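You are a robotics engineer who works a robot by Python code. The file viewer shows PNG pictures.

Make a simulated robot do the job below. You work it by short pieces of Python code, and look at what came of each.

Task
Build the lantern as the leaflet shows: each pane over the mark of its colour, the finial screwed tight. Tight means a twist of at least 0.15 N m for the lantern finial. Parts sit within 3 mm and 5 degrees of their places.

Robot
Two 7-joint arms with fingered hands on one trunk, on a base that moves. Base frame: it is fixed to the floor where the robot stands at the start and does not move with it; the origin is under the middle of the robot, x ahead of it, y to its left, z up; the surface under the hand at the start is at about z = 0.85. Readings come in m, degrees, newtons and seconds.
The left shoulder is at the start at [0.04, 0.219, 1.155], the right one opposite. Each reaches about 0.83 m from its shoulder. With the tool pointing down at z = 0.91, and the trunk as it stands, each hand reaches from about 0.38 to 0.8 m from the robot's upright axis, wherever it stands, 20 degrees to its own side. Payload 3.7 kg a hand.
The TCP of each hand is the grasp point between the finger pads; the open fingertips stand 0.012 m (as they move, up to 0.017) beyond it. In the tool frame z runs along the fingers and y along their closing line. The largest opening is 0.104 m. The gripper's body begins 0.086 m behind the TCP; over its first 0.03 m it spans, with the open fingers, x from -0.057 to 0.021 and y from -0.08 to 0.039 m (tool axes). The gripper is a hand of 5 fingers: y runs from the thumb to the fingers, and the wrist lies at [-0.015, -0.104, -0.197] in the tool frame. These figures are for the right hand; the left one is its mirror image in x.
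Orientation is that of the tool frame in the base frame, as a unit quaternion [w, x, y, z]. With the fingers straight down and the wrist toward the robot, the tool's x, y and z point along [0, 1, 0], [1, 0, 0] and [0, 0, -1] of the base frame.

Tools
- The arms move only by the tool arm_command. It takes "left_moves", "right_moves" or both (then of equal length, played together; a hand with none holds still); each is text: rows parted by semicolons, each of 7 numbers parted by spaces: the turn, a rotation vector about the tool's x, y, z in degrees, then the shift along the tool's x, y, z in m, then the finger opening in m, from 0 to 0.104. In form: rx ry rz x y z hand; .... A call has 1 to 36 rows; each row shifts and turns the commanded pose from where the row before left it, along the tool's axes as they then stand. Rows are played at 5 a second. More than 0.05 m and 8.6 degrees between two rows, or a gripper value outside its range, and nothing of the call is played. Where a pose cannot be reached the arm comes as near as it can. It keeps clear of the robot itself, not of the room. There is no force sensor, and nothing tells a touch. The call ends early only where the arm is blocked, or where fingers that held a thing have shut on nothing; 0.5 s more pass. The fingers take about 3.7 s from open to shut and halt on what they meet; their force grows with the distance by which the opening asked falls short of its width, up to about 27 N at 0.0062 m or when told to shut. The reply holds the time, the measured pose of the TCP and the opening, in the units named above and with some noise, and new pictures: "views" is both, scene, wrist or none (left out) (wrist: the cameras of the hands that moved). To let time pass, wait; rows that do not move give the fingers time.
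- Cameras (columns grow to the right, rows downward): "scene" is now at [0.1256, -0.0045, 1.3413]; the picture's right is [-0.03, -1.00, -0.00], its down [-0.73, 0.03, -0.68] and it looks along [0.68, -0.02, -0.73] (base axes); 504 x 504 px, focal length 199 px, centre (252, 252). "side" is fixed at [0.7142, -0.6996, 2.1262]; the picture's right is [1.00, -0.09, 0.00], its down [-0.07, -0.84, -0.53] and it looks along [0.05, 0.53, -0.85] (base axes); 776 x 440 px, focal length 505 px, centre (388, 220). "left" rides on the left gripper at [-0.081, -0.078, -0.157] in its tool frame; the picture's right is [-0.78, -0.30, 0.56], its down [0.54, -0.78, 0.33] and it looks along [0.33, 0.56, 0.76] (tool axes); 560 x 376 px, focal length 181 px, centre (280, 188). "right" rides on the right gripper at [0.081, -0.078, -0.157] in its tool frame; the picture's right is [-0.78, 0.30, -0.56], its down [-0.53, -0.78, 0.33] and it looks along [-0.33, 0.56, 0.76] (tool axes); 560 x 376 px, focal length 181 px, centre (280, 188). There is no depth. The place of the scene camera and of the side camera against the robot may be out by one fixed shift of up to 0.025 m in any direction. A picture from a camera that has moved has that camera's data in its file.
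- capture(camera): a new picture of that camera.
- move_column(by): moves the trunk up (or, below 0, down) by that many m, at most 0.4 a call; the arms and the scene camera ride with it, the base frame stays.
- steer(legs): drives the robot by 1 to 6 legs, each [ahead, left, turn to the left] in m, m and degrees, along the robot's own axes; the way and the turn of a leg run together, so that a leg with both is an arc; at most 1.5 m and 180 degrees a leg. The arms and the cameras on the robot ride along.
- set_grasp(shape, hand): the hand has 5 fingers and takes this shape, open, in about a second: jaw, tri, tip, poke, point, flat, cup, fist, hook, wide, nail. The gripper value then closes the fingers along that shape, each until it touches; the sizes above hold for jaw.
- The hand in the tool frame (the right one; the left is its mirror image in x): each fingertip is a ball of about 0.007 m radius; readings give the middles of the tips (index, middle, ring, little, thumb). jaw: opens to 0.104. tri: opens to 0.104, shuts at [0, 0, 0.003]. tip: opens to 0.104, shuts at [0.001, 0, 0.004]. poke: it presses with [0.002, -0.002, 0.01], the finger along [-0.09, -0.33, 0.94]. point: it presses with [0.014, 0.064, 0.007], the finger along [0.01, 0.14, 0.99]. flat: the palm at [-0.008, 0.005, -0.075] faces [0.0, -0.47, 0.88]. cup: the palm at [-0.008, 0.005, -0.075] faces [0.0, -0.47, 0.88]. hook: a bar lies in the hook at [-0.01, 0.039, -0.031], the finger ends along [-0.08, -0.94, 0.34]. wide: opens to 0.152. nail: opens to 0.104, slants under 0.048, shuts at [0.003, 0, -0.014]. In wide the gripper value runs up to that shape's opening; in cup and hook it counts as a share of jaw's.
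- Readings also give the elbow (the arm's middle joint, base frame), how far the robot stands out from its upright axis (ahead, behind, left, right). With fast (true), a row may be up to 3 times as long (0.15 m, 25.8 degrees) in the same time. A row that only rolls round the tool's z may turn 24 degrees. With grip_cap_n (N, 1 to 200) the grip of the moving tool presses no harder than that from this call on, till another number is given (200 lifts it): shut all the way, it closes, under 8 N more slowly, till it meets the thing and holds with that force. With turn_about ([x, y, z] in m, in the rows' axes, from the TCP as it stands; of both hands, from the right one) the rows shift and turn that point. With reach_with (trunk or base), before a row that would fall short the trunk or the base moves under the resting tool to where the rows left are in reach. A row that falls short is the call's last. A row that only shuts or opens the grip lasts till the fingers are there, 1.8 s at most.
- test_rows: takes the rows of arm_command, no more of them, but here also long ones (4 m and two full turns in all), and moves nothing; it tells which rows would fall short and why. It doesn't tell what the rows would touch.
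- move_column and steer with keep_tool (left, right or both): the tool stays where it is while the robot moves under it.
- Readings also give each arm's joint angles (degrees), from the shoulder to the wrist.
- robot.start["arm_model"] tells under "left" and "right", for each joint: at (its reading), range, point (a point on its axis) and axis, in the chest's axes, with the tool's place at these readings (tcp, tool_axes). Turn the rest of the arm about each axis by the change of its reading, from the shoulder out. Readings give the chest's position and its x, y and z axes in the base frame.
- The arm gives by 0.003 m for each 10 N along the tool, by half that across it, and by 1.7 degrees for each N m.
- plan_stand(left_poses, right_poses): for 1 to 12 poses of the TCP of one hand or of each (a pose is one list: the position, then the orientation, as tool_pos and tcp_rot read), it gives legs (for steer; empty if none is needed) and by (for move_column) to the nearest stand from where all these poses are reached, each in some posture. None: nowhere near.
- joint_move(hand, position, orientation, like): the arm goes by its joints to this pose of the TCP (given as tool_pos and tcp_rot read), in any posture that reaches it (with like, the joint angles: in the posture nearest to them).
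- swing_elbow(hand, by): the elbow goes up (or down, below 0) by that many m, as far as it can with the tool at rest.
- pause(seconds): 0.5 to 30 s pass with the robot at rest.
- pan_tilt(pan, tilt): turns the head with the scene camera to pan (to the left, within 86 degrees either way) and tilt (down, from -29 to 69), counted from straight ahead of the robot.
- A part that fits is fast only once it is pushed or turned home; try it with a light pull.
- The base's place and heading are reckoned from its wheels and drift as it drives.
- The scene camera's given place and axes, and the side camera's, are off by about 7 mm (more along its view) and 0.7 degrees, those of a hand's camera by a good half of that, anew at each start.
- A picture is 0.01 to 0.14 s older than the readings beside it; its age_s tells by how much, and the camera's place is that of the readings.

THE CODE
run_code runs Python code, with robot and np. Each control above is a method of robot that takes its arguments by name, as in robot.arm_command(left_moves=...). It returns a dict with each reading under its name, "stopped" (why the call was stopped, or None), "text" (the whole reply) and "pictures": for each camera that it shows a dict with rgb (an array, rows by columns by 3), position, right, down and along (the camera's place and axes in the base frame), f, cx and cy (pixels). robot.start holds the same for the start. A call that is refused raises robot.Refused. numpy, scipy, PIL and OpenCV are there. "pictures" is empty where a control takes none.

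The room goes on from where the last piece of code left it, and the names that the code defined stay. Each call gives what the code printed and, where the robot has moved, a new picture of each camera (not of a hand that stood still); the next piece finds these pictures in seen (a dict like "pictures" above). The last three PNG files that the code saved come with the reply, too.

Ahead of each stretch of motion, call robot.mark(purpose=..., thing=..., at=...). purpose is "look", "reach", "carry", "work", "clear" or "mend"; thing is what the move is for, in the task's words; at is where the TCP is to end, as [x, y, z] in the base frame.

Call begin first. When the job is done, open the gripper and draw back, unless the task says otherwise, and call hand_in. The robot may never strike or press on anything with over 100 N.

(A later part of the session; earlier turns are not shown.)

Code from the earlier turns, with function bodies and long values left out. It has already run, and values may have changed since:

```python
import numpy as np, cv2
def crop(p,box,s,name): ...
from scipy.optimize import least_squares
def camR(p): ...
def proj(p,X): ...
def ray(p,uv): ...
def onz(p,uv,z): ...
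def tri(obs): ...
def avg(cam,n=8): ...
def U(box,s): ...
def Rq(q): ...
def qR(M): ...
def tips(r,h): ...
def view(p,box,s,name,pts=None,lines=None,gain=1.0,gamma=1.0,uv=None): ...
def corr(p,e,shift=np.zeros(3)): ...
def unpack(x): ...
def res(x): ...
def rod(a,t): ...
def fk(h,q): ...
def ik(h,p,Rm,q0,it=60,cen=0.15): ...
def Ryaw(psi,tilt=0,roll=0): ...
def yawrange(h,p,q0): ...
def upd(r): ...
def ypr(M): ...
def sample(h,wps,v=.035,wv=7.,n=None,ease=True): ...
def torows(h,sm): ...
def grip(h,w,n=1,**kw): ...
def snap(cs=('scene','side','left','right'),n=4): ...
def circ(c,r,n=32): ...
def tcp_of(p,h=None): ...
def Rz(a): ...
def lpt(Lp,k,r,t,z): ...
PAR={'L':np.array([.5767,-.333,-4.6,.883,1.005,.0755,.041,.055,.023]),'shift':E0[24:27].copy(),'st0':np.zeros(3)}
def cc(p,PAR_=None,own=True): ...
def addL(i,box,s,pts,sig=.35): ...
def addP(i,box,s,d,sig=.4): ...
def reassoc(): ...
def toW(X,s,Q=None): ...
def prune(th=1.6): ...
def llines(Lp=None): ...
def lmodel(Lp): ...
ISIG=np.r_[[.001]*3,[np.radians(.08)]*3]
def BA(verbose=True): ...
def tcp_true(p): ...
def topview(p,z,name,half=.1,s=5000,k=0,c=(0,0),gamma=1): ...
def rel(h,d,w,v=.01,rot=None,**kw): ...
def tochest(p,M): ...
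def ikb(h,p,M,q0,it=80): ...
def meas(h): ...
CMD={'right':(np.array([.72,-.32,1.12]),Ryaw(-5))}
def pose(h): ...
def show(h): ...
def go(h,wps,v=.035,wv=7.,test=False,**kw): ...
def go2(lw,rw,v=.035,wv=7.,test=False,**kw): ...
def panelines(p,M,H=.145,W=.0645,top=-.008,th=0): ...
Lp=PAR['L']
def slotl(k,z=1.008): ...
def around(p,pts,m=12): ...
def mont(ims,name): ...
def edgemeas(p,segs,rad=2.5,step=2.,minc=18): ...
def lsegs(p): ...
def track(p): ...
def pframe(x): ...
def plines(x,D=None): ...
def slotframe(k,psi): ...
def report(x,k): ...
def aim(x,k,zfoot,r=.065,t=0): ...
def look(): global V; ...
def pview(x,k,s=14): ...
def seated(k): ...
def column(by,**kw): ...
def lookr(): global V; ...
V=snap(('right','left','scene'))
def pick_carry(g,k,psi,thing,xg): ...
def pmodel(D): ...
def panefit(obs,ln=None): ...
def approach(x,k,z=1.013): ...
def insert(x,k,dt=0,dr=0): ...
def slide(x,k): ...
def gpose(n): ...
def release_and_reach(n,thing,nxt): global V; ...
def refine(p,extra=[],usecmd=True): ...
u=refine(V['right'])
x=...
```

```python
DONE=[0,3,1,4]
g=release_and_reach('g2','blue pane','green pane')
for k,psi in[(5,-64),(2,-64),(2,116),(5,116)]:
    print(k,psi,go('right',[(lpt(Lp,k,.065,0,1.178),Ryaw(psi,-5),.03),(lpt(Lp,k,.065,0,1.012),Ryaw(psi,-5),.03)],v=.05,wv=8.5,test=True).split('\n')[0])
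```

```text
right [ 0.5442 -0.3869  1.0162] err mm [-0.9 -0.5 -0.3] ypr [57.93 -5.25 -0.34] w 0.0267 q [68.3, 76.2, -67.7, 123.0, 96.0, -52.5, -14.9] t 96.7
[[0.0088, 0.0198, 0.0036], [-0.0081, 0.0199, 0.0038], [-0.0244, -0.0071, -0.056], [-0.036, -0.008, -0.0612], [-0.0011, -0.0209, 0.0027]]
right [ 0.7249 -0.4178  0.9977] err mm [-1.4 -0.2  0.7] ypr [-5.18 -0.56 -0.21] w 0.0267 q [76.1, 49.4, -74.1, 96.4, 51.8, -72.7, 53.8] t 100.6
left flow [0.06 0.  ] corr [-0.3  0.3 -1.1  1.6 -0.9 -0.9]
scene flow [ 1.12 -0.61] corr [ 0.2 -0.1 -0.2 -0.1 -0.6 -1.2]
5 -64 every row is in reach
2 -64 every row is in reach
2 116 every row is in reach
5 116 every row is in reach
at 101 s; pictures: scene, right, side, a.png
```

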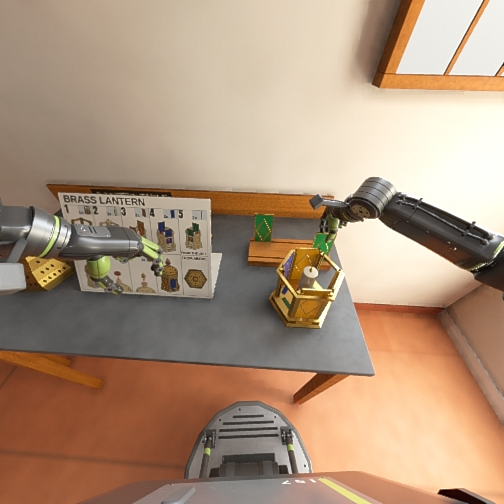

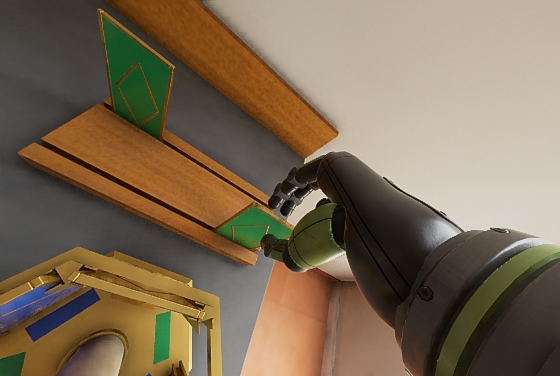

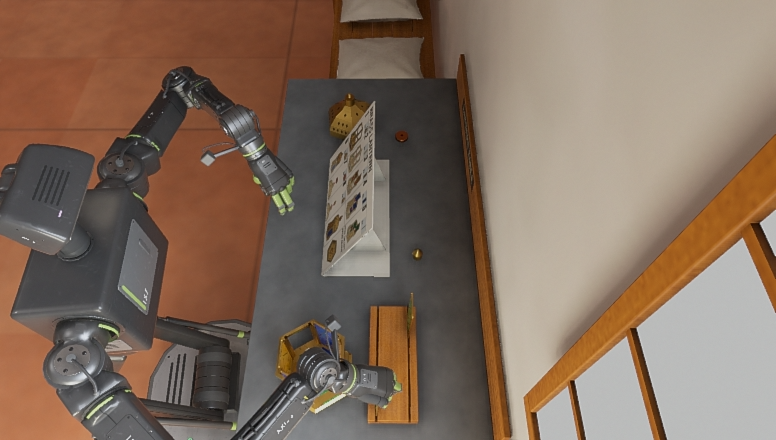

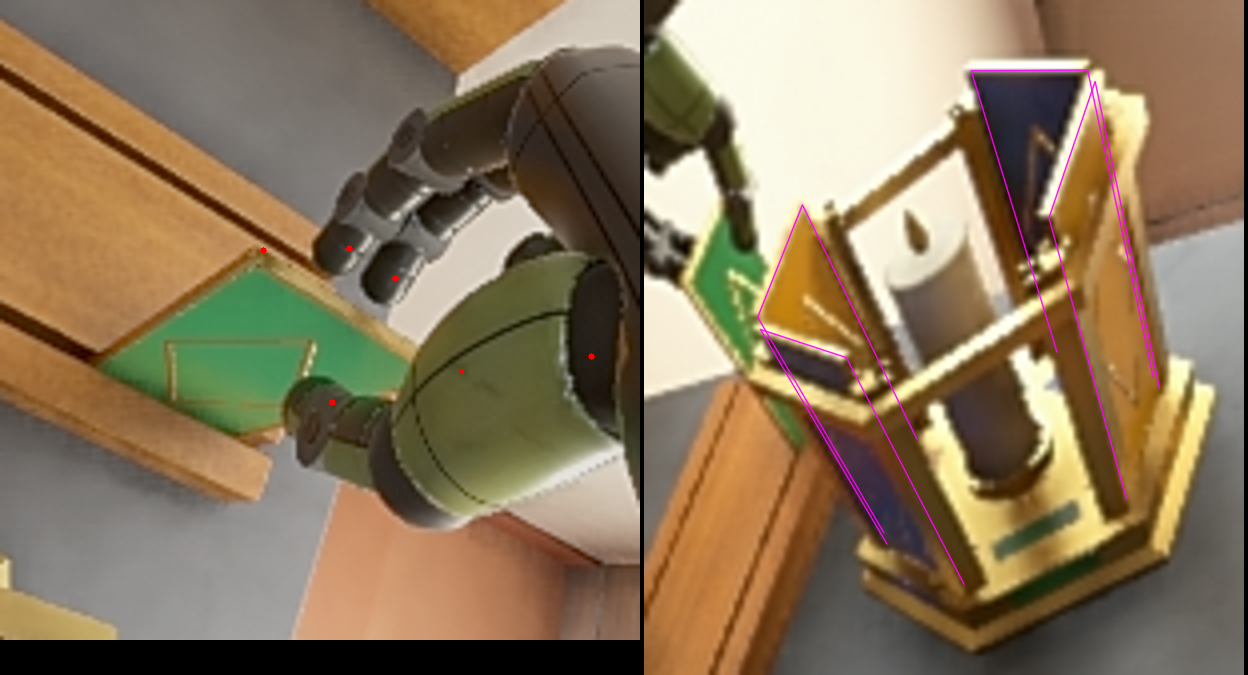

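```python
x=np.array([.5,-2,-6.6,4.3,0,0])
pick_carry(g,5,-64,'green pane',x);report(x,5);pview(x,5)
```

```text
right [ 0.7261 -0.4187  0.9971] err mm [-0.1 -1.1  0.1] ypr [-5.13 -0.65 -0.14] w 0.0008 q [76.1, 49.4, -74.1, 96.3, 51.7, -72.6, 53.8] t 102.5
[[0.0097, 0.004, 0.0042], [-0.0076, 0.0043, 0.0027], [-0.025, -0.0069, -0.0609], [-0.0364, -0.0076, -0.0671], [0.0003, -0.0086, 0.0024]]
right [ 0.6059 -0.3952  1.1657] err mm [-1.8 -0.4 -0.3] ypr [-64.41  -4.15  -0.21] w 0.0008 q [123.4, 35.6, -105.3, 106.6, 84.6, -113.9, 125.2] t 106.7
right 104 n 230 mad px 0.09 corr [-0.1 -0.4  0.6 -1.5 -0.1 -0.4]
left flow [ 0.06 -0.06] corr [-0.3  0.1  1.  -0.2 -1.2 -0.3]
scene flow [ 1.19 -0.3 ] corr [ 0.2 -0.5 -0.3 -0.5 -1.  -1.7]
true tcp [ 0.6055 -0.3948  1.1662] cmd [ 0.6077 -0.3947  1.1661]
top (r,t,z) [ 0.0642 -0.002   1.1727] foot [ 0.0636 -0.0026  1.0302] yaw -64.45
left [254, 0, 344, 54]
scene [311, 194, 377, 282]
at 107 s; pictures: scene, right, side, a.png, b.png
```

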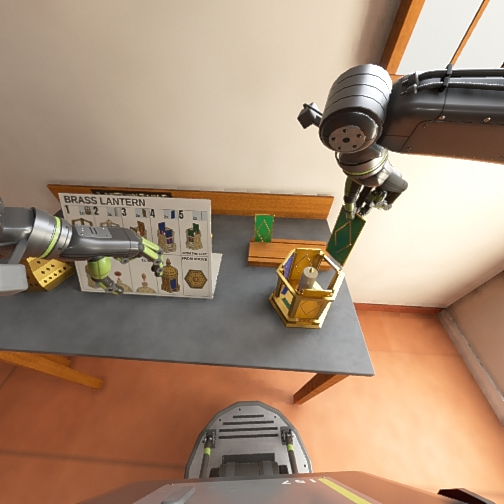

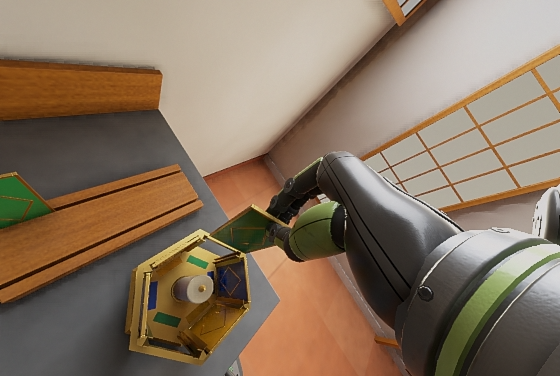

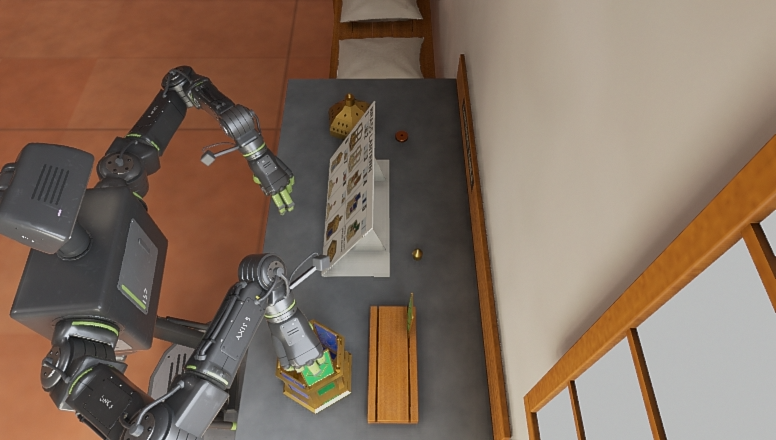

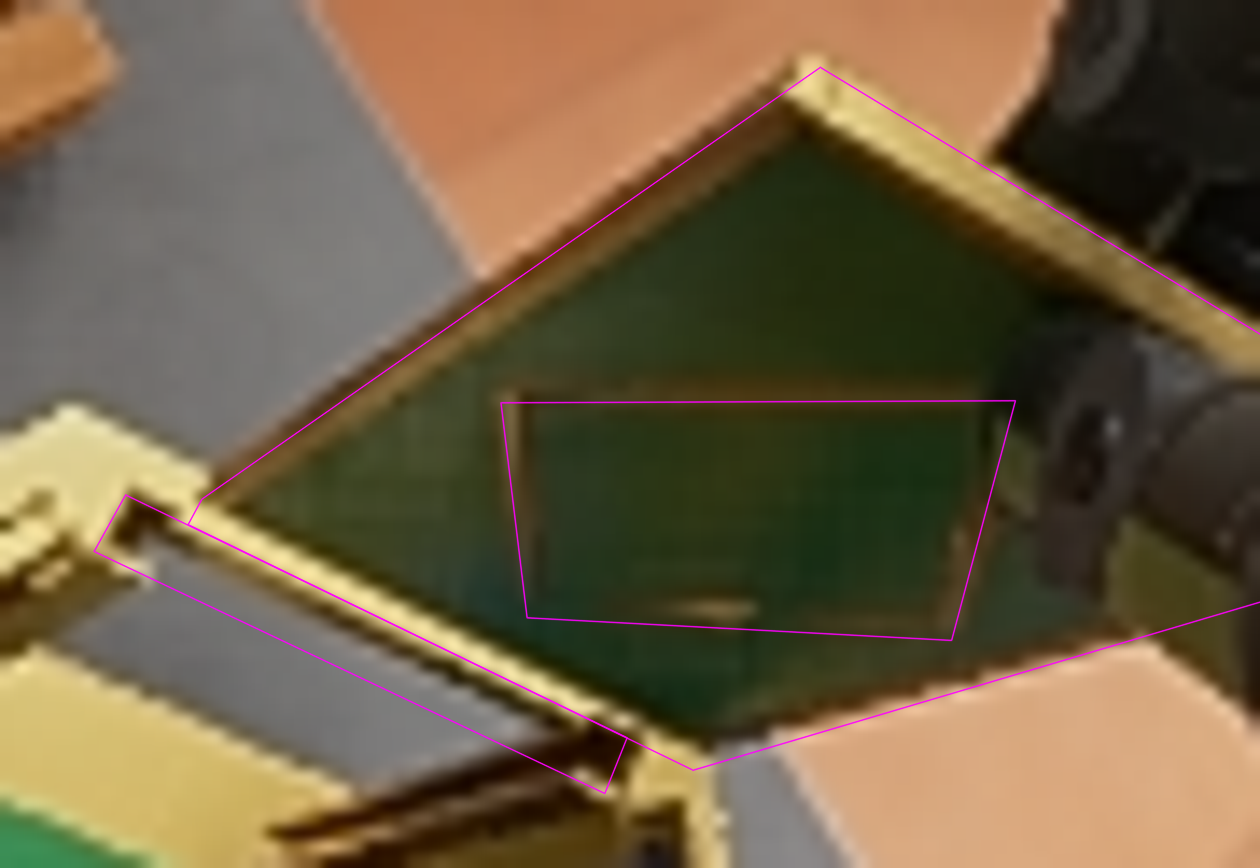

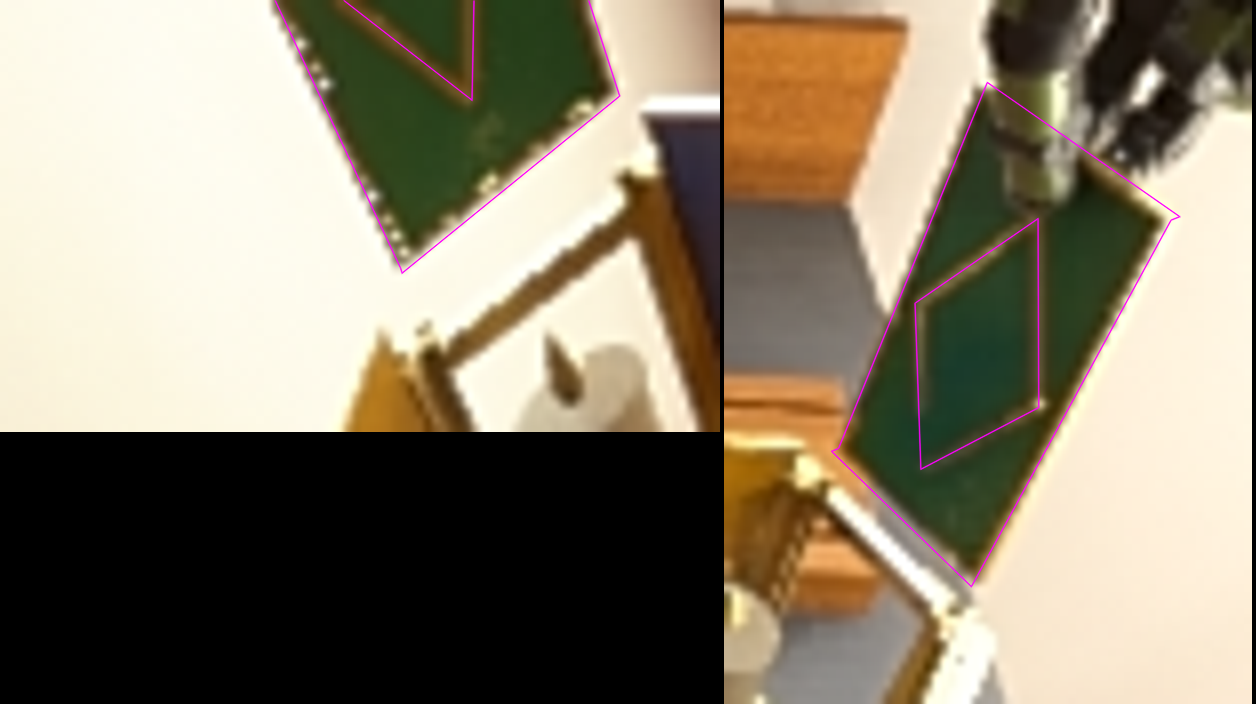

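```python
x=panefit([('right',(195,200),14,dict(dp=(508,392),dm=(948,622),db=(537,600),tp=(800,73),bp=(205,497),bm=(706,748))),
('left',(254,0),8,dict(db=(468,103),bp=(402,268),bm=(617,94))),
('scene',(311,194),8,dict(dp=(193,303),dt=(310,218),dm=(316,405),bp=(116,450),bm=(252,583)))],dict(top=(1250,350),edge=(1130,633)))
report(x,5);approach(x,5)
```

```text
pane in tool [ 1.43 -1.95 -6.36  3.16 -0.5   0.71] +- [0.34 0.36 0.57 0.18 0.18 0.44] res [-0.8 -1.6  0.8  1.1 -0.2 -0.7  0.1  0.4 -0.2  0.3 -0.6  0.4  0.6 -1.3 -0.   0.1  0.3 -0.6  0.3 -0.2  0.6 -0.2  0.2  0.1 -0.1 -0.1  0.4  0.3 -0.2
  0.6  0.7 -0.4  0.5  0.4 -0.2  0.2]
top (r,t,z) [ 0.0642 -0.0011  1.1724] foot [ 0.0665 -0.0029  1.03  ] yaw -65.18
[ 0.6091 -0.3948  1.1491] [-63.4453  -3.3901   0.7229]
every row is in reach
right [ 0.608  -0.3946  1.1481] err mm [-1.1  0.2 -1. ] ypr [-63.36  -3.29   0.59] w 0.0007 q [129.2, 34.6, -115.3, 108.5, 87.6, -104.7, 126.8] t 108.6
right 107 n 235 mad px 0.11 corr [ 0.7  0.3  0.6 -0.7  0.2 -0.1]
left flow [ 0.03 -0.01] corr [-0.4 -0.   1.1 -0.3 -0.9 -0. ]
scene flow [ 1.22 -0.46] corr [ 0.3 -0.3 -0.2 -0.6 -0.9 -2.4]
true tcp [ 0.6074 -0.3949  1.1487] cmd [ 0.6091 -0.3948  1.1491]
top (r,t,z) [0.0652 0.0004 1.1549] foot [0.0654 0.0007 1.0124] yaw -64.08
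left [259, 0, 344, 54]
scene [311, 200, 373, 282]
at 109 s; pictures: scene, right, side, a.png, b.png
```

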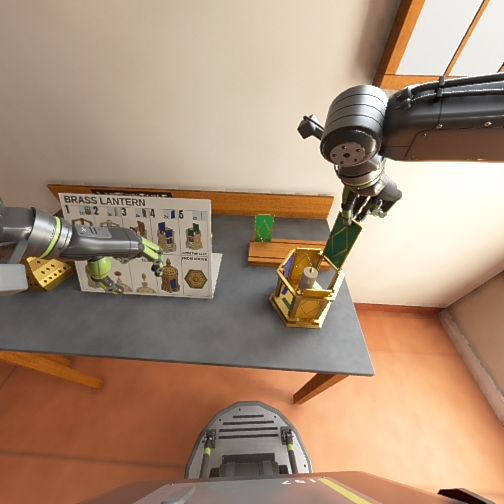

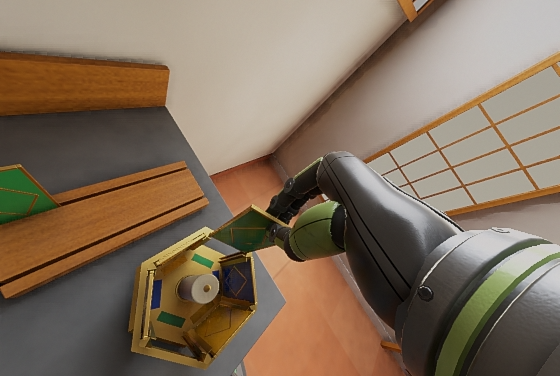

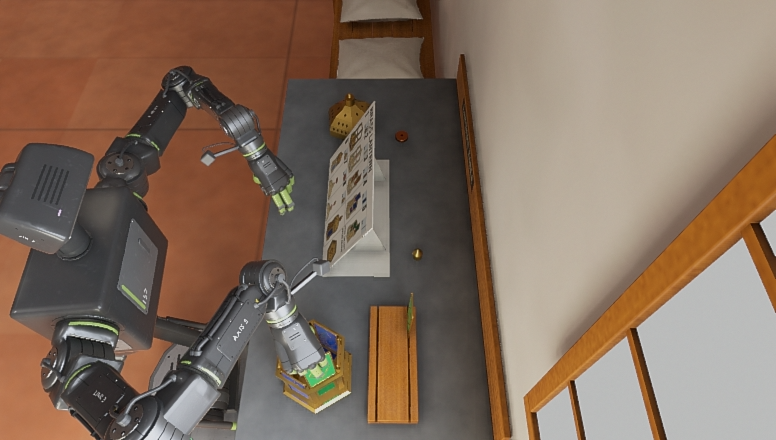

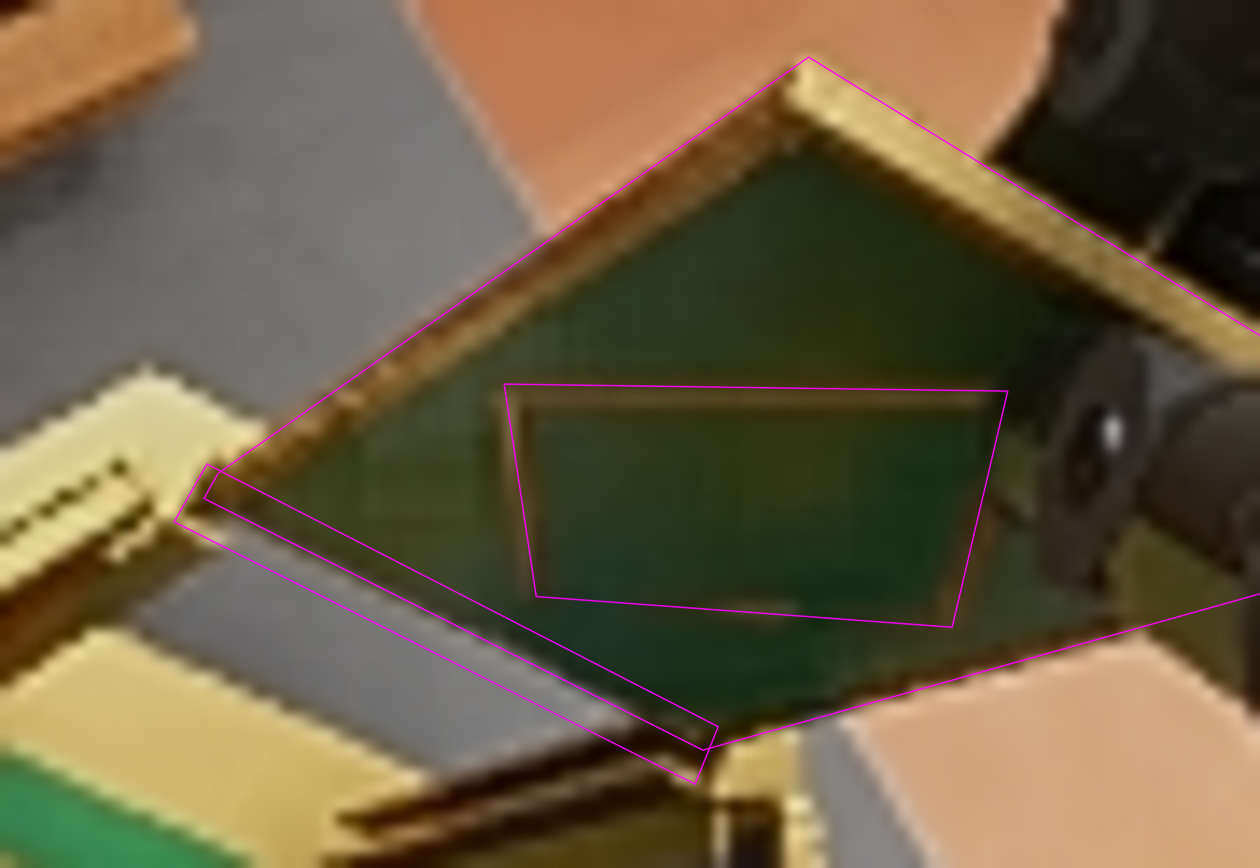

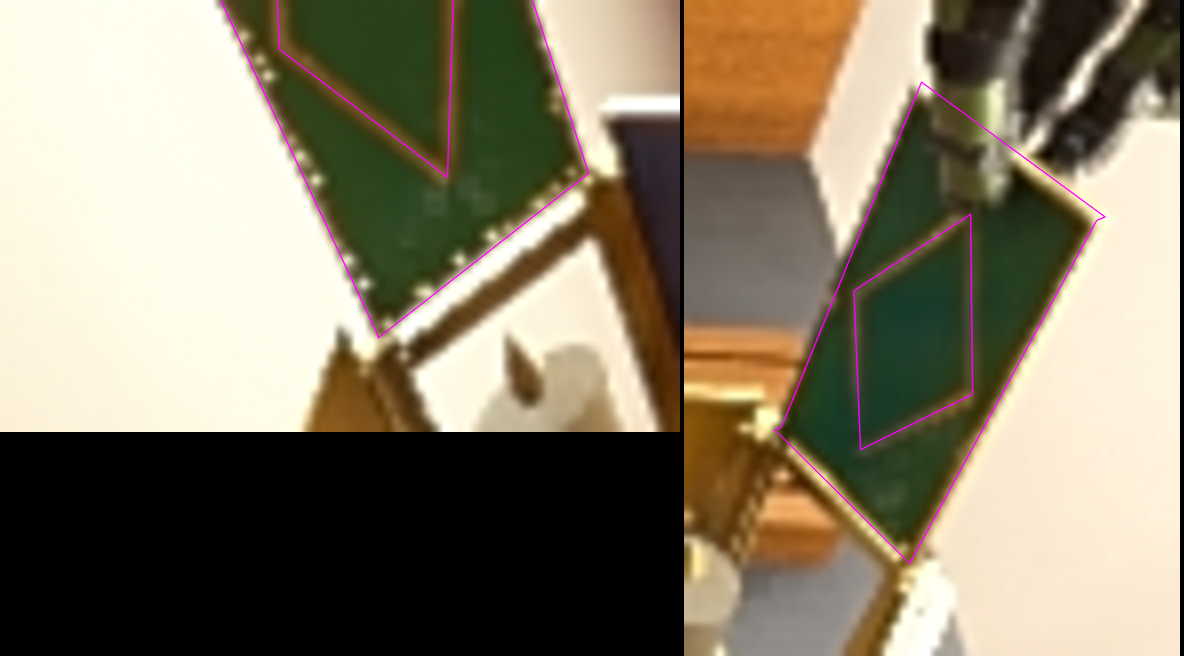

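```python
insert(x,5,dr=.0003)
```

```text
right [ 0.6089 -0.396   1.1262] err mm [ 0.2 -0.9 -0.4] ypr [-63.96  -3.27   0.59] w 0.0005 q [129.7, 33.5, -119.9, 109.8, 87.7, -100.7, 129.5] t 110.0
right 110 n 235 mad px 0.1 corr [ 0.6  0.4 -0.7 -0.3  0.3 -0.5]
left flow [ 0.06 -0.01] corr [-0.4 -0.   1.  -0.3 -1.  -0. ]
scene flow [ 1.22 -0.46] corr [ 0.3 -0.5 -0.3 -0.3 -1.  -1.7]
true tcp [ 0.6076 -0.396   1.1268] cmd [ 0.6087 -0.3951  1.1266]
top (r,t,z) [0.0663 0.0002 1.133 ] foot [0.0665 0.0004 0.9905] yaw -64.65
pane shift px [ 0.0856  0.3547 -0.2645  0.9023  0.1993  1.5857]
right [ 0.608  -0.3955  1.0168] err mm [-0.7 -0.4  0.1] ypr [-63.88  -3.4    0.63] w 0.0004 q [117.5, 32.0, -125.4, 113.0, 77.3, -93.6, 140.6] t 112.5
right 113 n 216 mad px 0.14 corr [ 0.1 -0.1  1.1 -0.9 -0.7 -0.4]
true tcp [ 0.6077 -0.3955  1.016 ] cmd [ 0.6087 -0.3951  1.0166]
top (r,t,z) [0.0659 0.0004 1.0222] foot [0.0663 0.0008 0.8797] yaw -64.57
at 113 s; pictures: scene, right, side, c.png, a.png
```

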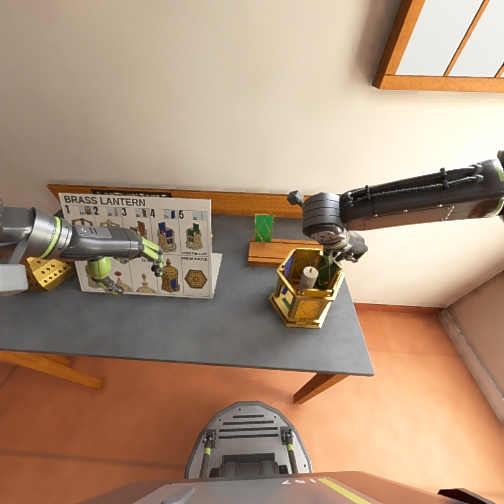

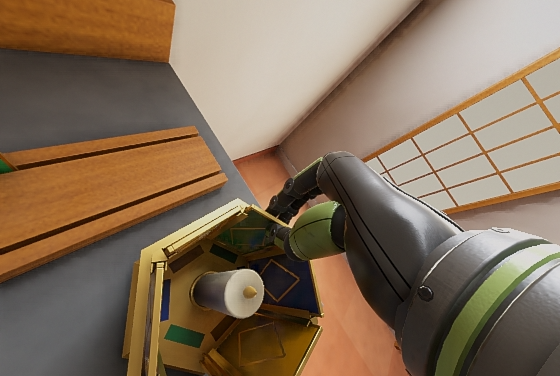

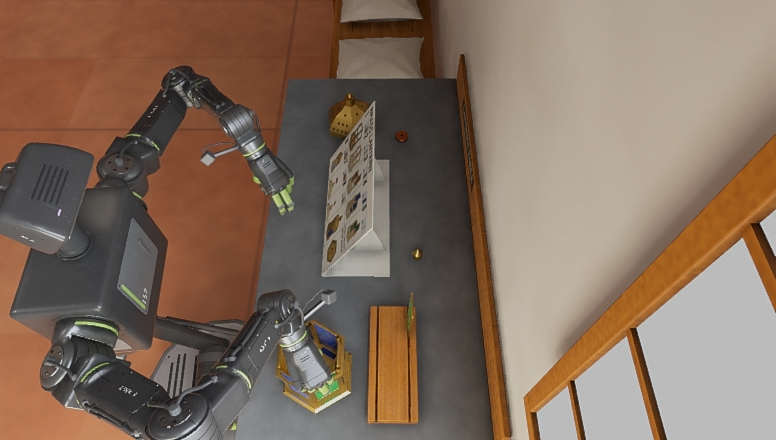

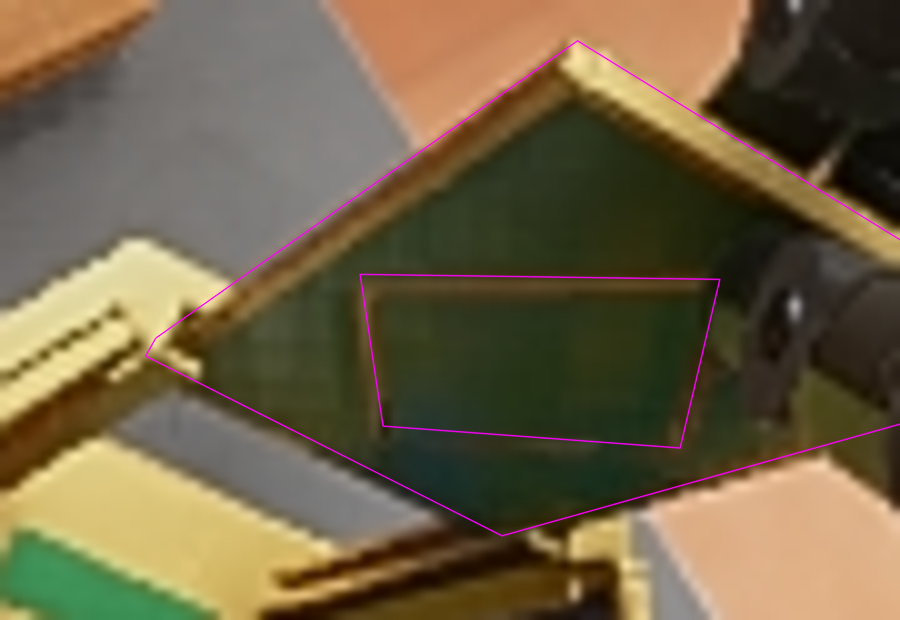

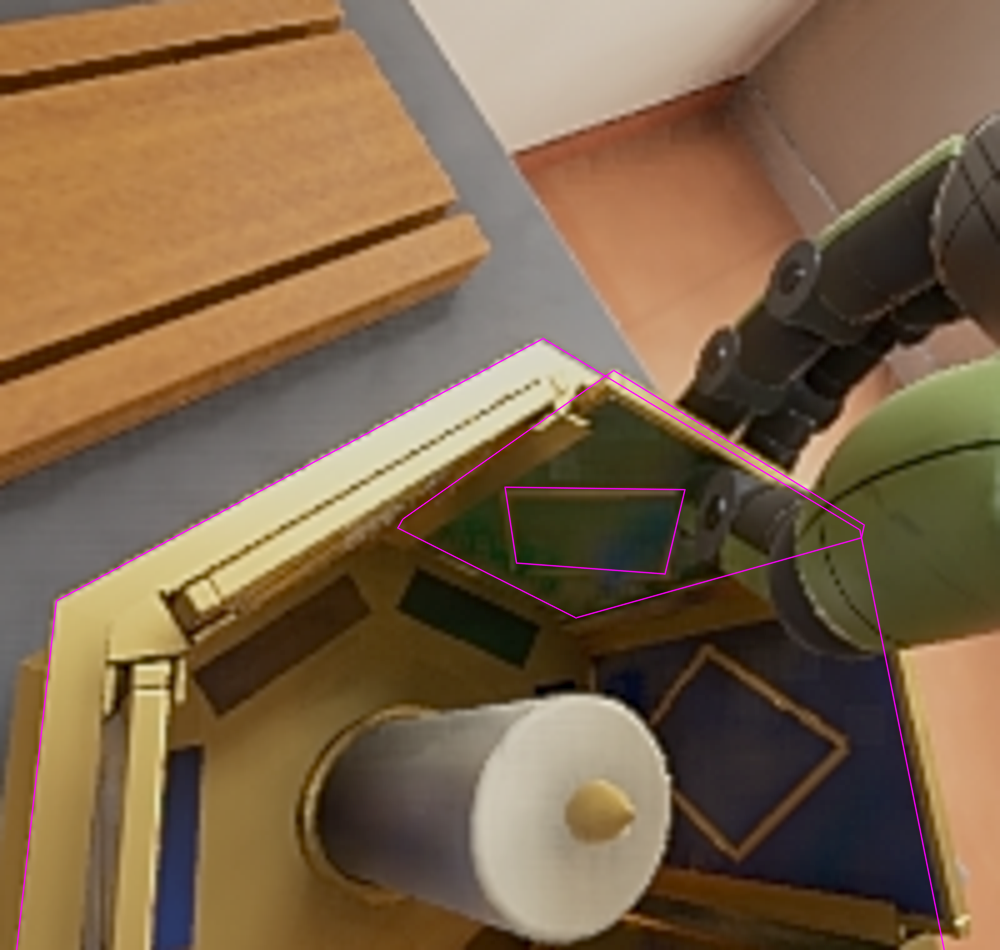

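```python
DONE=[0,3,1,4,5]
g=release_and_reach('g','green pane','green pane')
```

```text
right [ 0.6082 -0.3954  1.0164] err mm [-0.5 -0.3 -0.3] ypr [-63.84  -3.27   0.63] w 0.0281 q [117.4, 32.0, -125.5, 113.0, 77.3, -93.5, 140.6] t 114.0
[[0.0087, 0.0204, 0.0046], [-0.0091, 0.0199, 0.0044], [-0.0246, -0.0072, -0.0566], [-0.0368, -0.0083, -0.0627], [-0.0004, -0.0206, 0.002]]
right [ 0.8217 -0.2311  0.9966] err mm [-0.2  0.3 -0.4] ypr [-5.09 -0.43 -0.12] w 0.0281 q [99.4, 9.7, -114.6, 58.2, 75.9, -54.8, 64.5] t 117.9
left flow [ 0.06 -0.08] corr [-0.1 -0.4  1.1 -0.3 -1.4 -0.2]
scene flow [ 1.38 -0.24] corr [ 0.  -0.4 -2.   0.7 -0.9 -1.8]
at 118 s; pictures: scene, right, side, a.png
```

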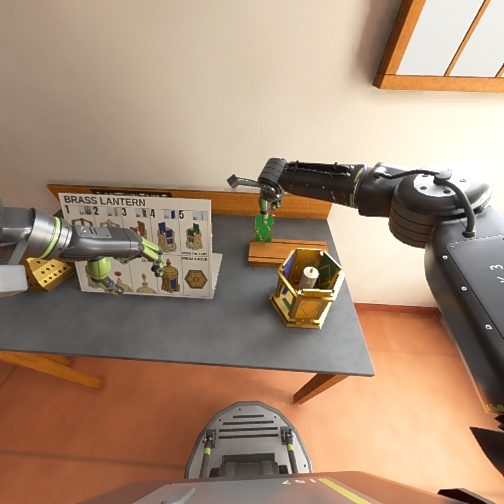

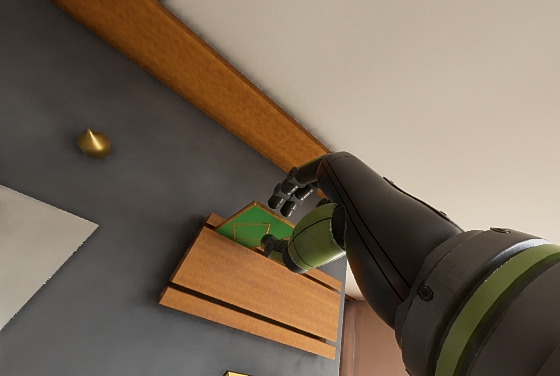

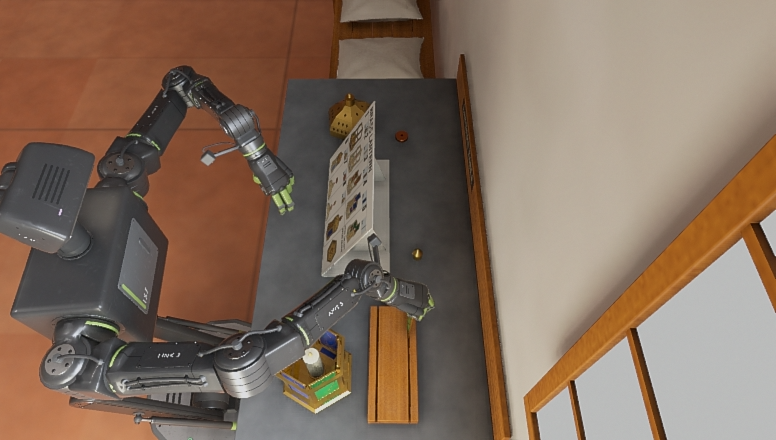

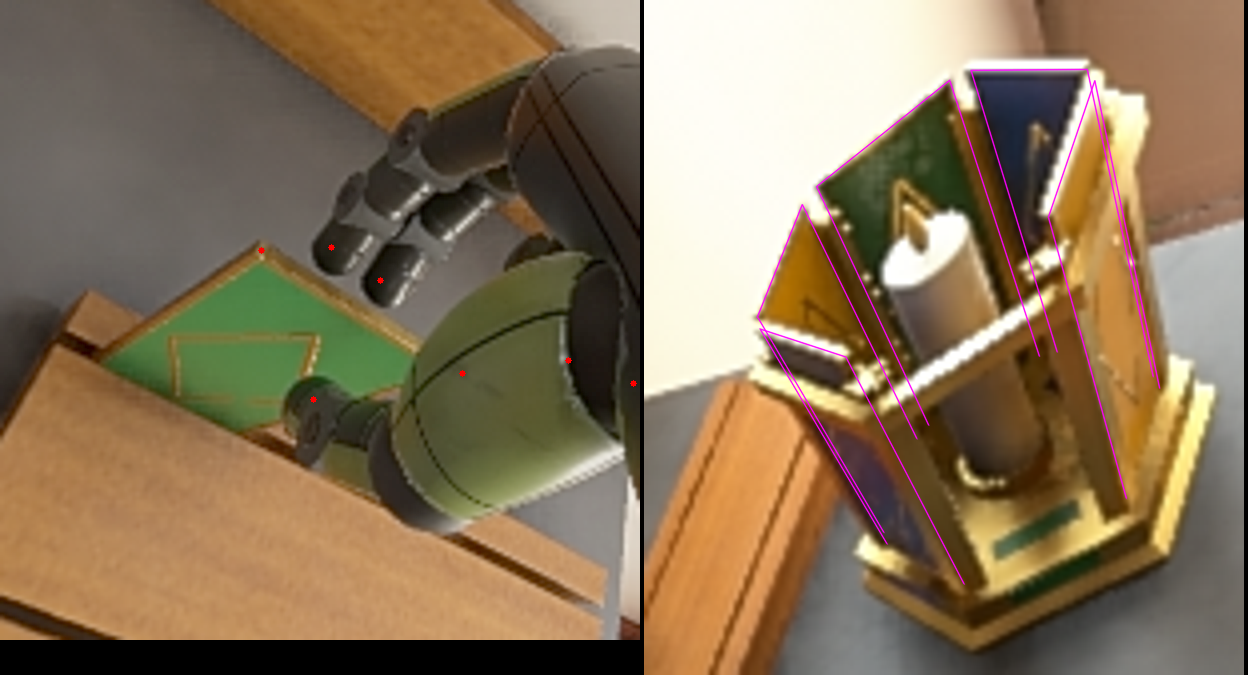

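```python
FINV=V['right']['id']
x=np.array([.5,-2,-6.8,4.,0,0])
pick_carry(g,2,-64,'green pane',x);report(x,2);pview(x,2)
```

```text
right [ 0.8217 -0.2312  0.9963] err mm [-0.2  0.1 -0.7] ypr [-5.11 -0.45 -0.12] w 0.0002 q [99.4, 9.8, -114.7, 58.3, 75.8, -54.8, 64.6] t 120.0
[[0.0078, 0.004, 0.0042], [-0.0091, 0.003, 0.004], [-0.0232, -0.0066, -0.061], [-0.0359, -0.0078, -0.0669], [0.0008, -0.0103, 0.0029]]
right [ 0.5507 -0.2778  1.1631] err mm [-0.7 -0.3 -2.8] ypr [-64.24  -3.86  -0.23] w 0.0002 q [138.1, 13.5, -116.0, 107.1, 107.9, -101.8, 141.0] t 124.1
right 119 n 63 mad px 0.1 corr [ 1.1 -0.7 -0.8 -0.7  0.  -0.2]
left flow [0.11 0.01] corr [ 0.  -0.3  1.  -0.4 -1.5 -0.3]
scene flow [ 1.33 -0.35] corr [ 0.  -0.3 -1.3  0.6 -0.5 -3.1]
true tcp [ 0.5504 -0.2778  1.1642] cmd [ 0.5513 -0.2776  1.1659]
top (r,t,z) [0.0652 0.0009 1.1708] foot [0.0656 0.0015 1.0283] yaw -64.28
left [259, 0, 360, 87]
scene [271, 211, 325, 302]
at 124 s; pictures: scene, right, side, a.png, b.png
```

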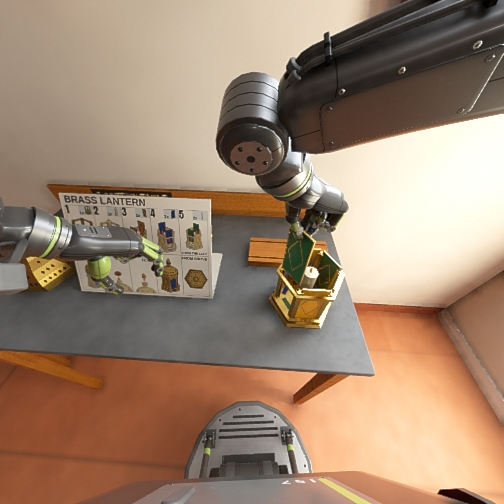

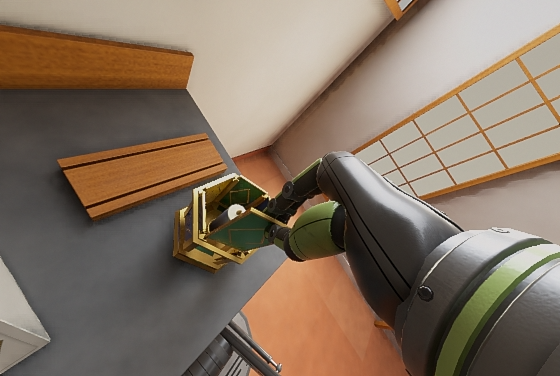

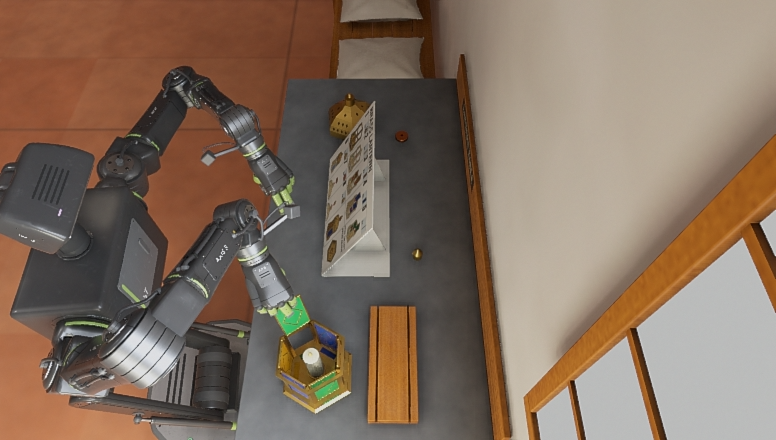

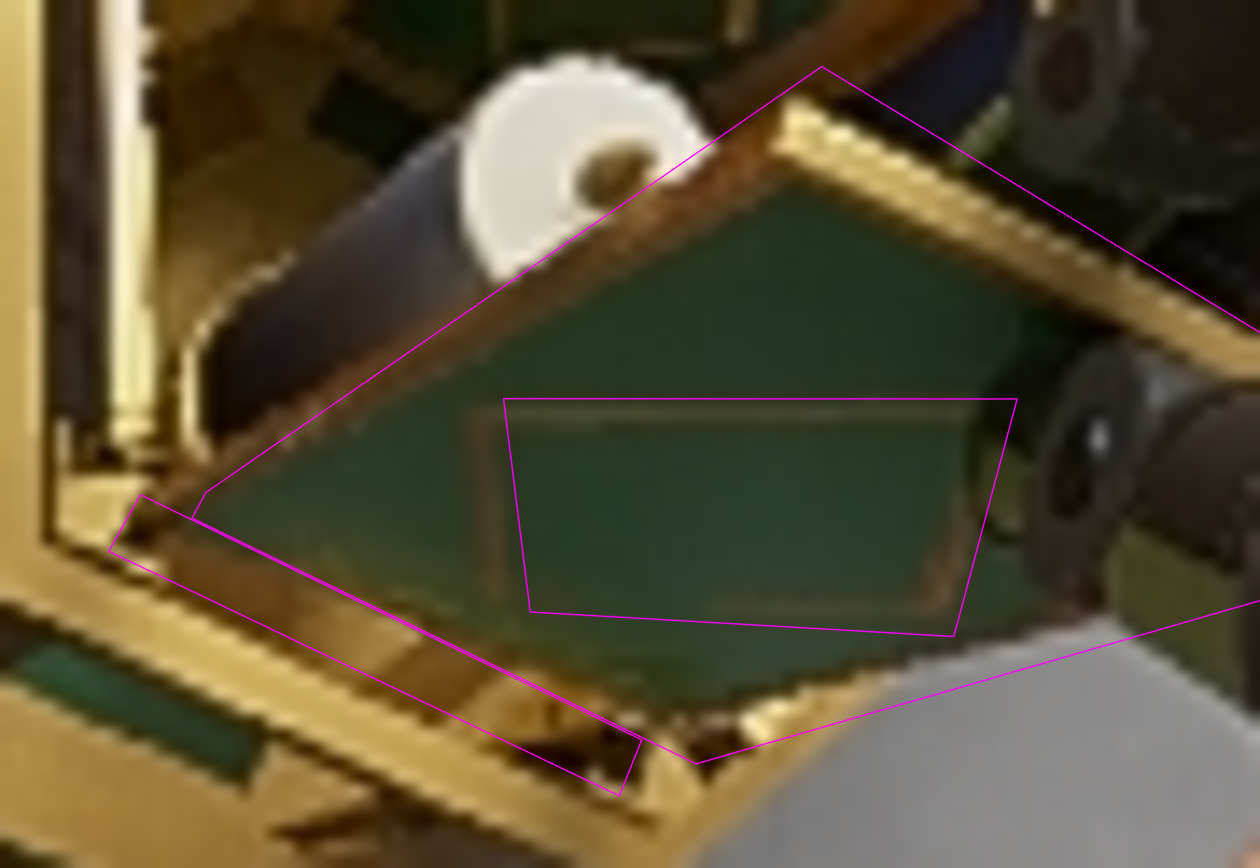

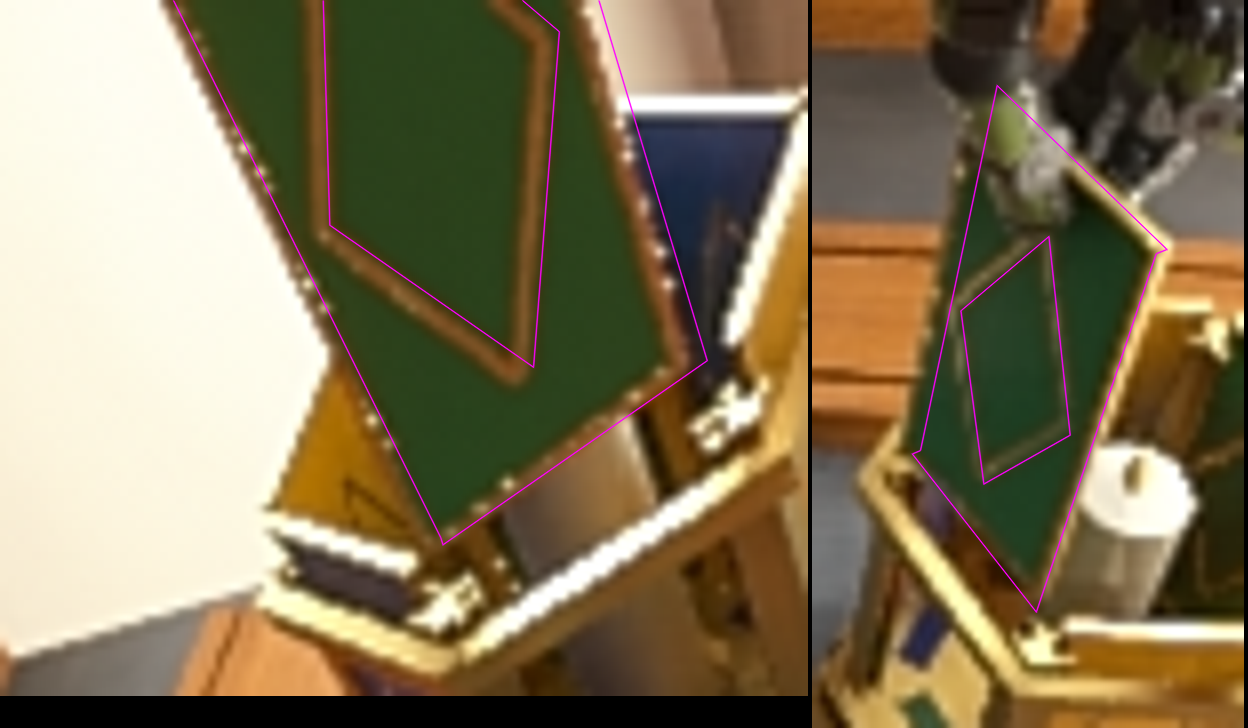

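```python
x=panefit([('right',(195,200),14,dict(dp=(477,412),dm=(930,611),db=(498,595),tp=(782,120),bp=(155,512),bm=(665,725))),
('left',(259,0),8,dict(dp=(320,236),db=(517,380),dm=(549,40),bp=(440,550),bm=(697,366))),
('scene',(271,211),8,dict(dp=(143,303),db=(166,476),dm=(255,427),dt=(231,230),bp=(93,445),bm=(226,603),tm=(348,247)))],dict(top=(1250,360),edge=(1090,620)))
report(x,2);approach(x,2)
```

```text
pane in tool [ 1.69 -3.42 -6.81  3.08  1.17 -3.85] +- [0.33 0.32 0.46 0.18 0.2  0.39] res [-1.  -1.3  0.9  0.4  1.3 -0.1  0.5 -0.4  0.1  0.4  2.2  0.3  0.   0.2  0.4 -0.6 -0.5  0.5 -2.2  1.3 -2.   0.5 -1.   0.8  0.1 -0.1  0.2  0.2 -0.3
  0.9 -0.6  0.3 -0.3 -0.8 -0.   0.4 -0.5  0.3  0.8 -1.   0.2  0.4  0.4 -1.3]
top (r,t,z) [ 0.0666 -0.0003  1.1707] foot [ 0.0648 -0.0024  1.0283] yaw -60.4
[ 0.5513 -0.2791  1.1506] [-68.1362  -3.292   -0.8285]
every row is in reach
right [ 0.5509 -0.2779  1.15  ] err mm [-0.5  1.2 -0.5] ypr [-68.25  -3.38  -0.99] w 0.0002 q [136.2, 12.5, -117.2, 105.8, 109.2, -102.0, 144.1] t 125.5
right 122 n 65 mad px 0.11 corr [ 0.4 -1.   1.  -0.9 -0.2 -0.2]
left flow [0.09 0.01] corr [ 0.  -0.3  1.1 -0.4 -1.6 -0.5]
scene flow [ 1.44 -0.43] corr [ 0.3 -0.4 -1.3  0.3 -1.3 -2.9]
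true tcp [ 0.5504 -0.2784  1.15  ] cmd [ 0.5513 -0.2791  1.1506]
top (r,t,z) [ 0.0659 -0.0004  1.1566] foot [ 0.0654 -0.0005  1.0141] yaw -64.44
left [265, 0, 360, 87]
scene [271, 216, 322, 302]
at 126 s; pictures: scene, right, side, a.png, b.png
```

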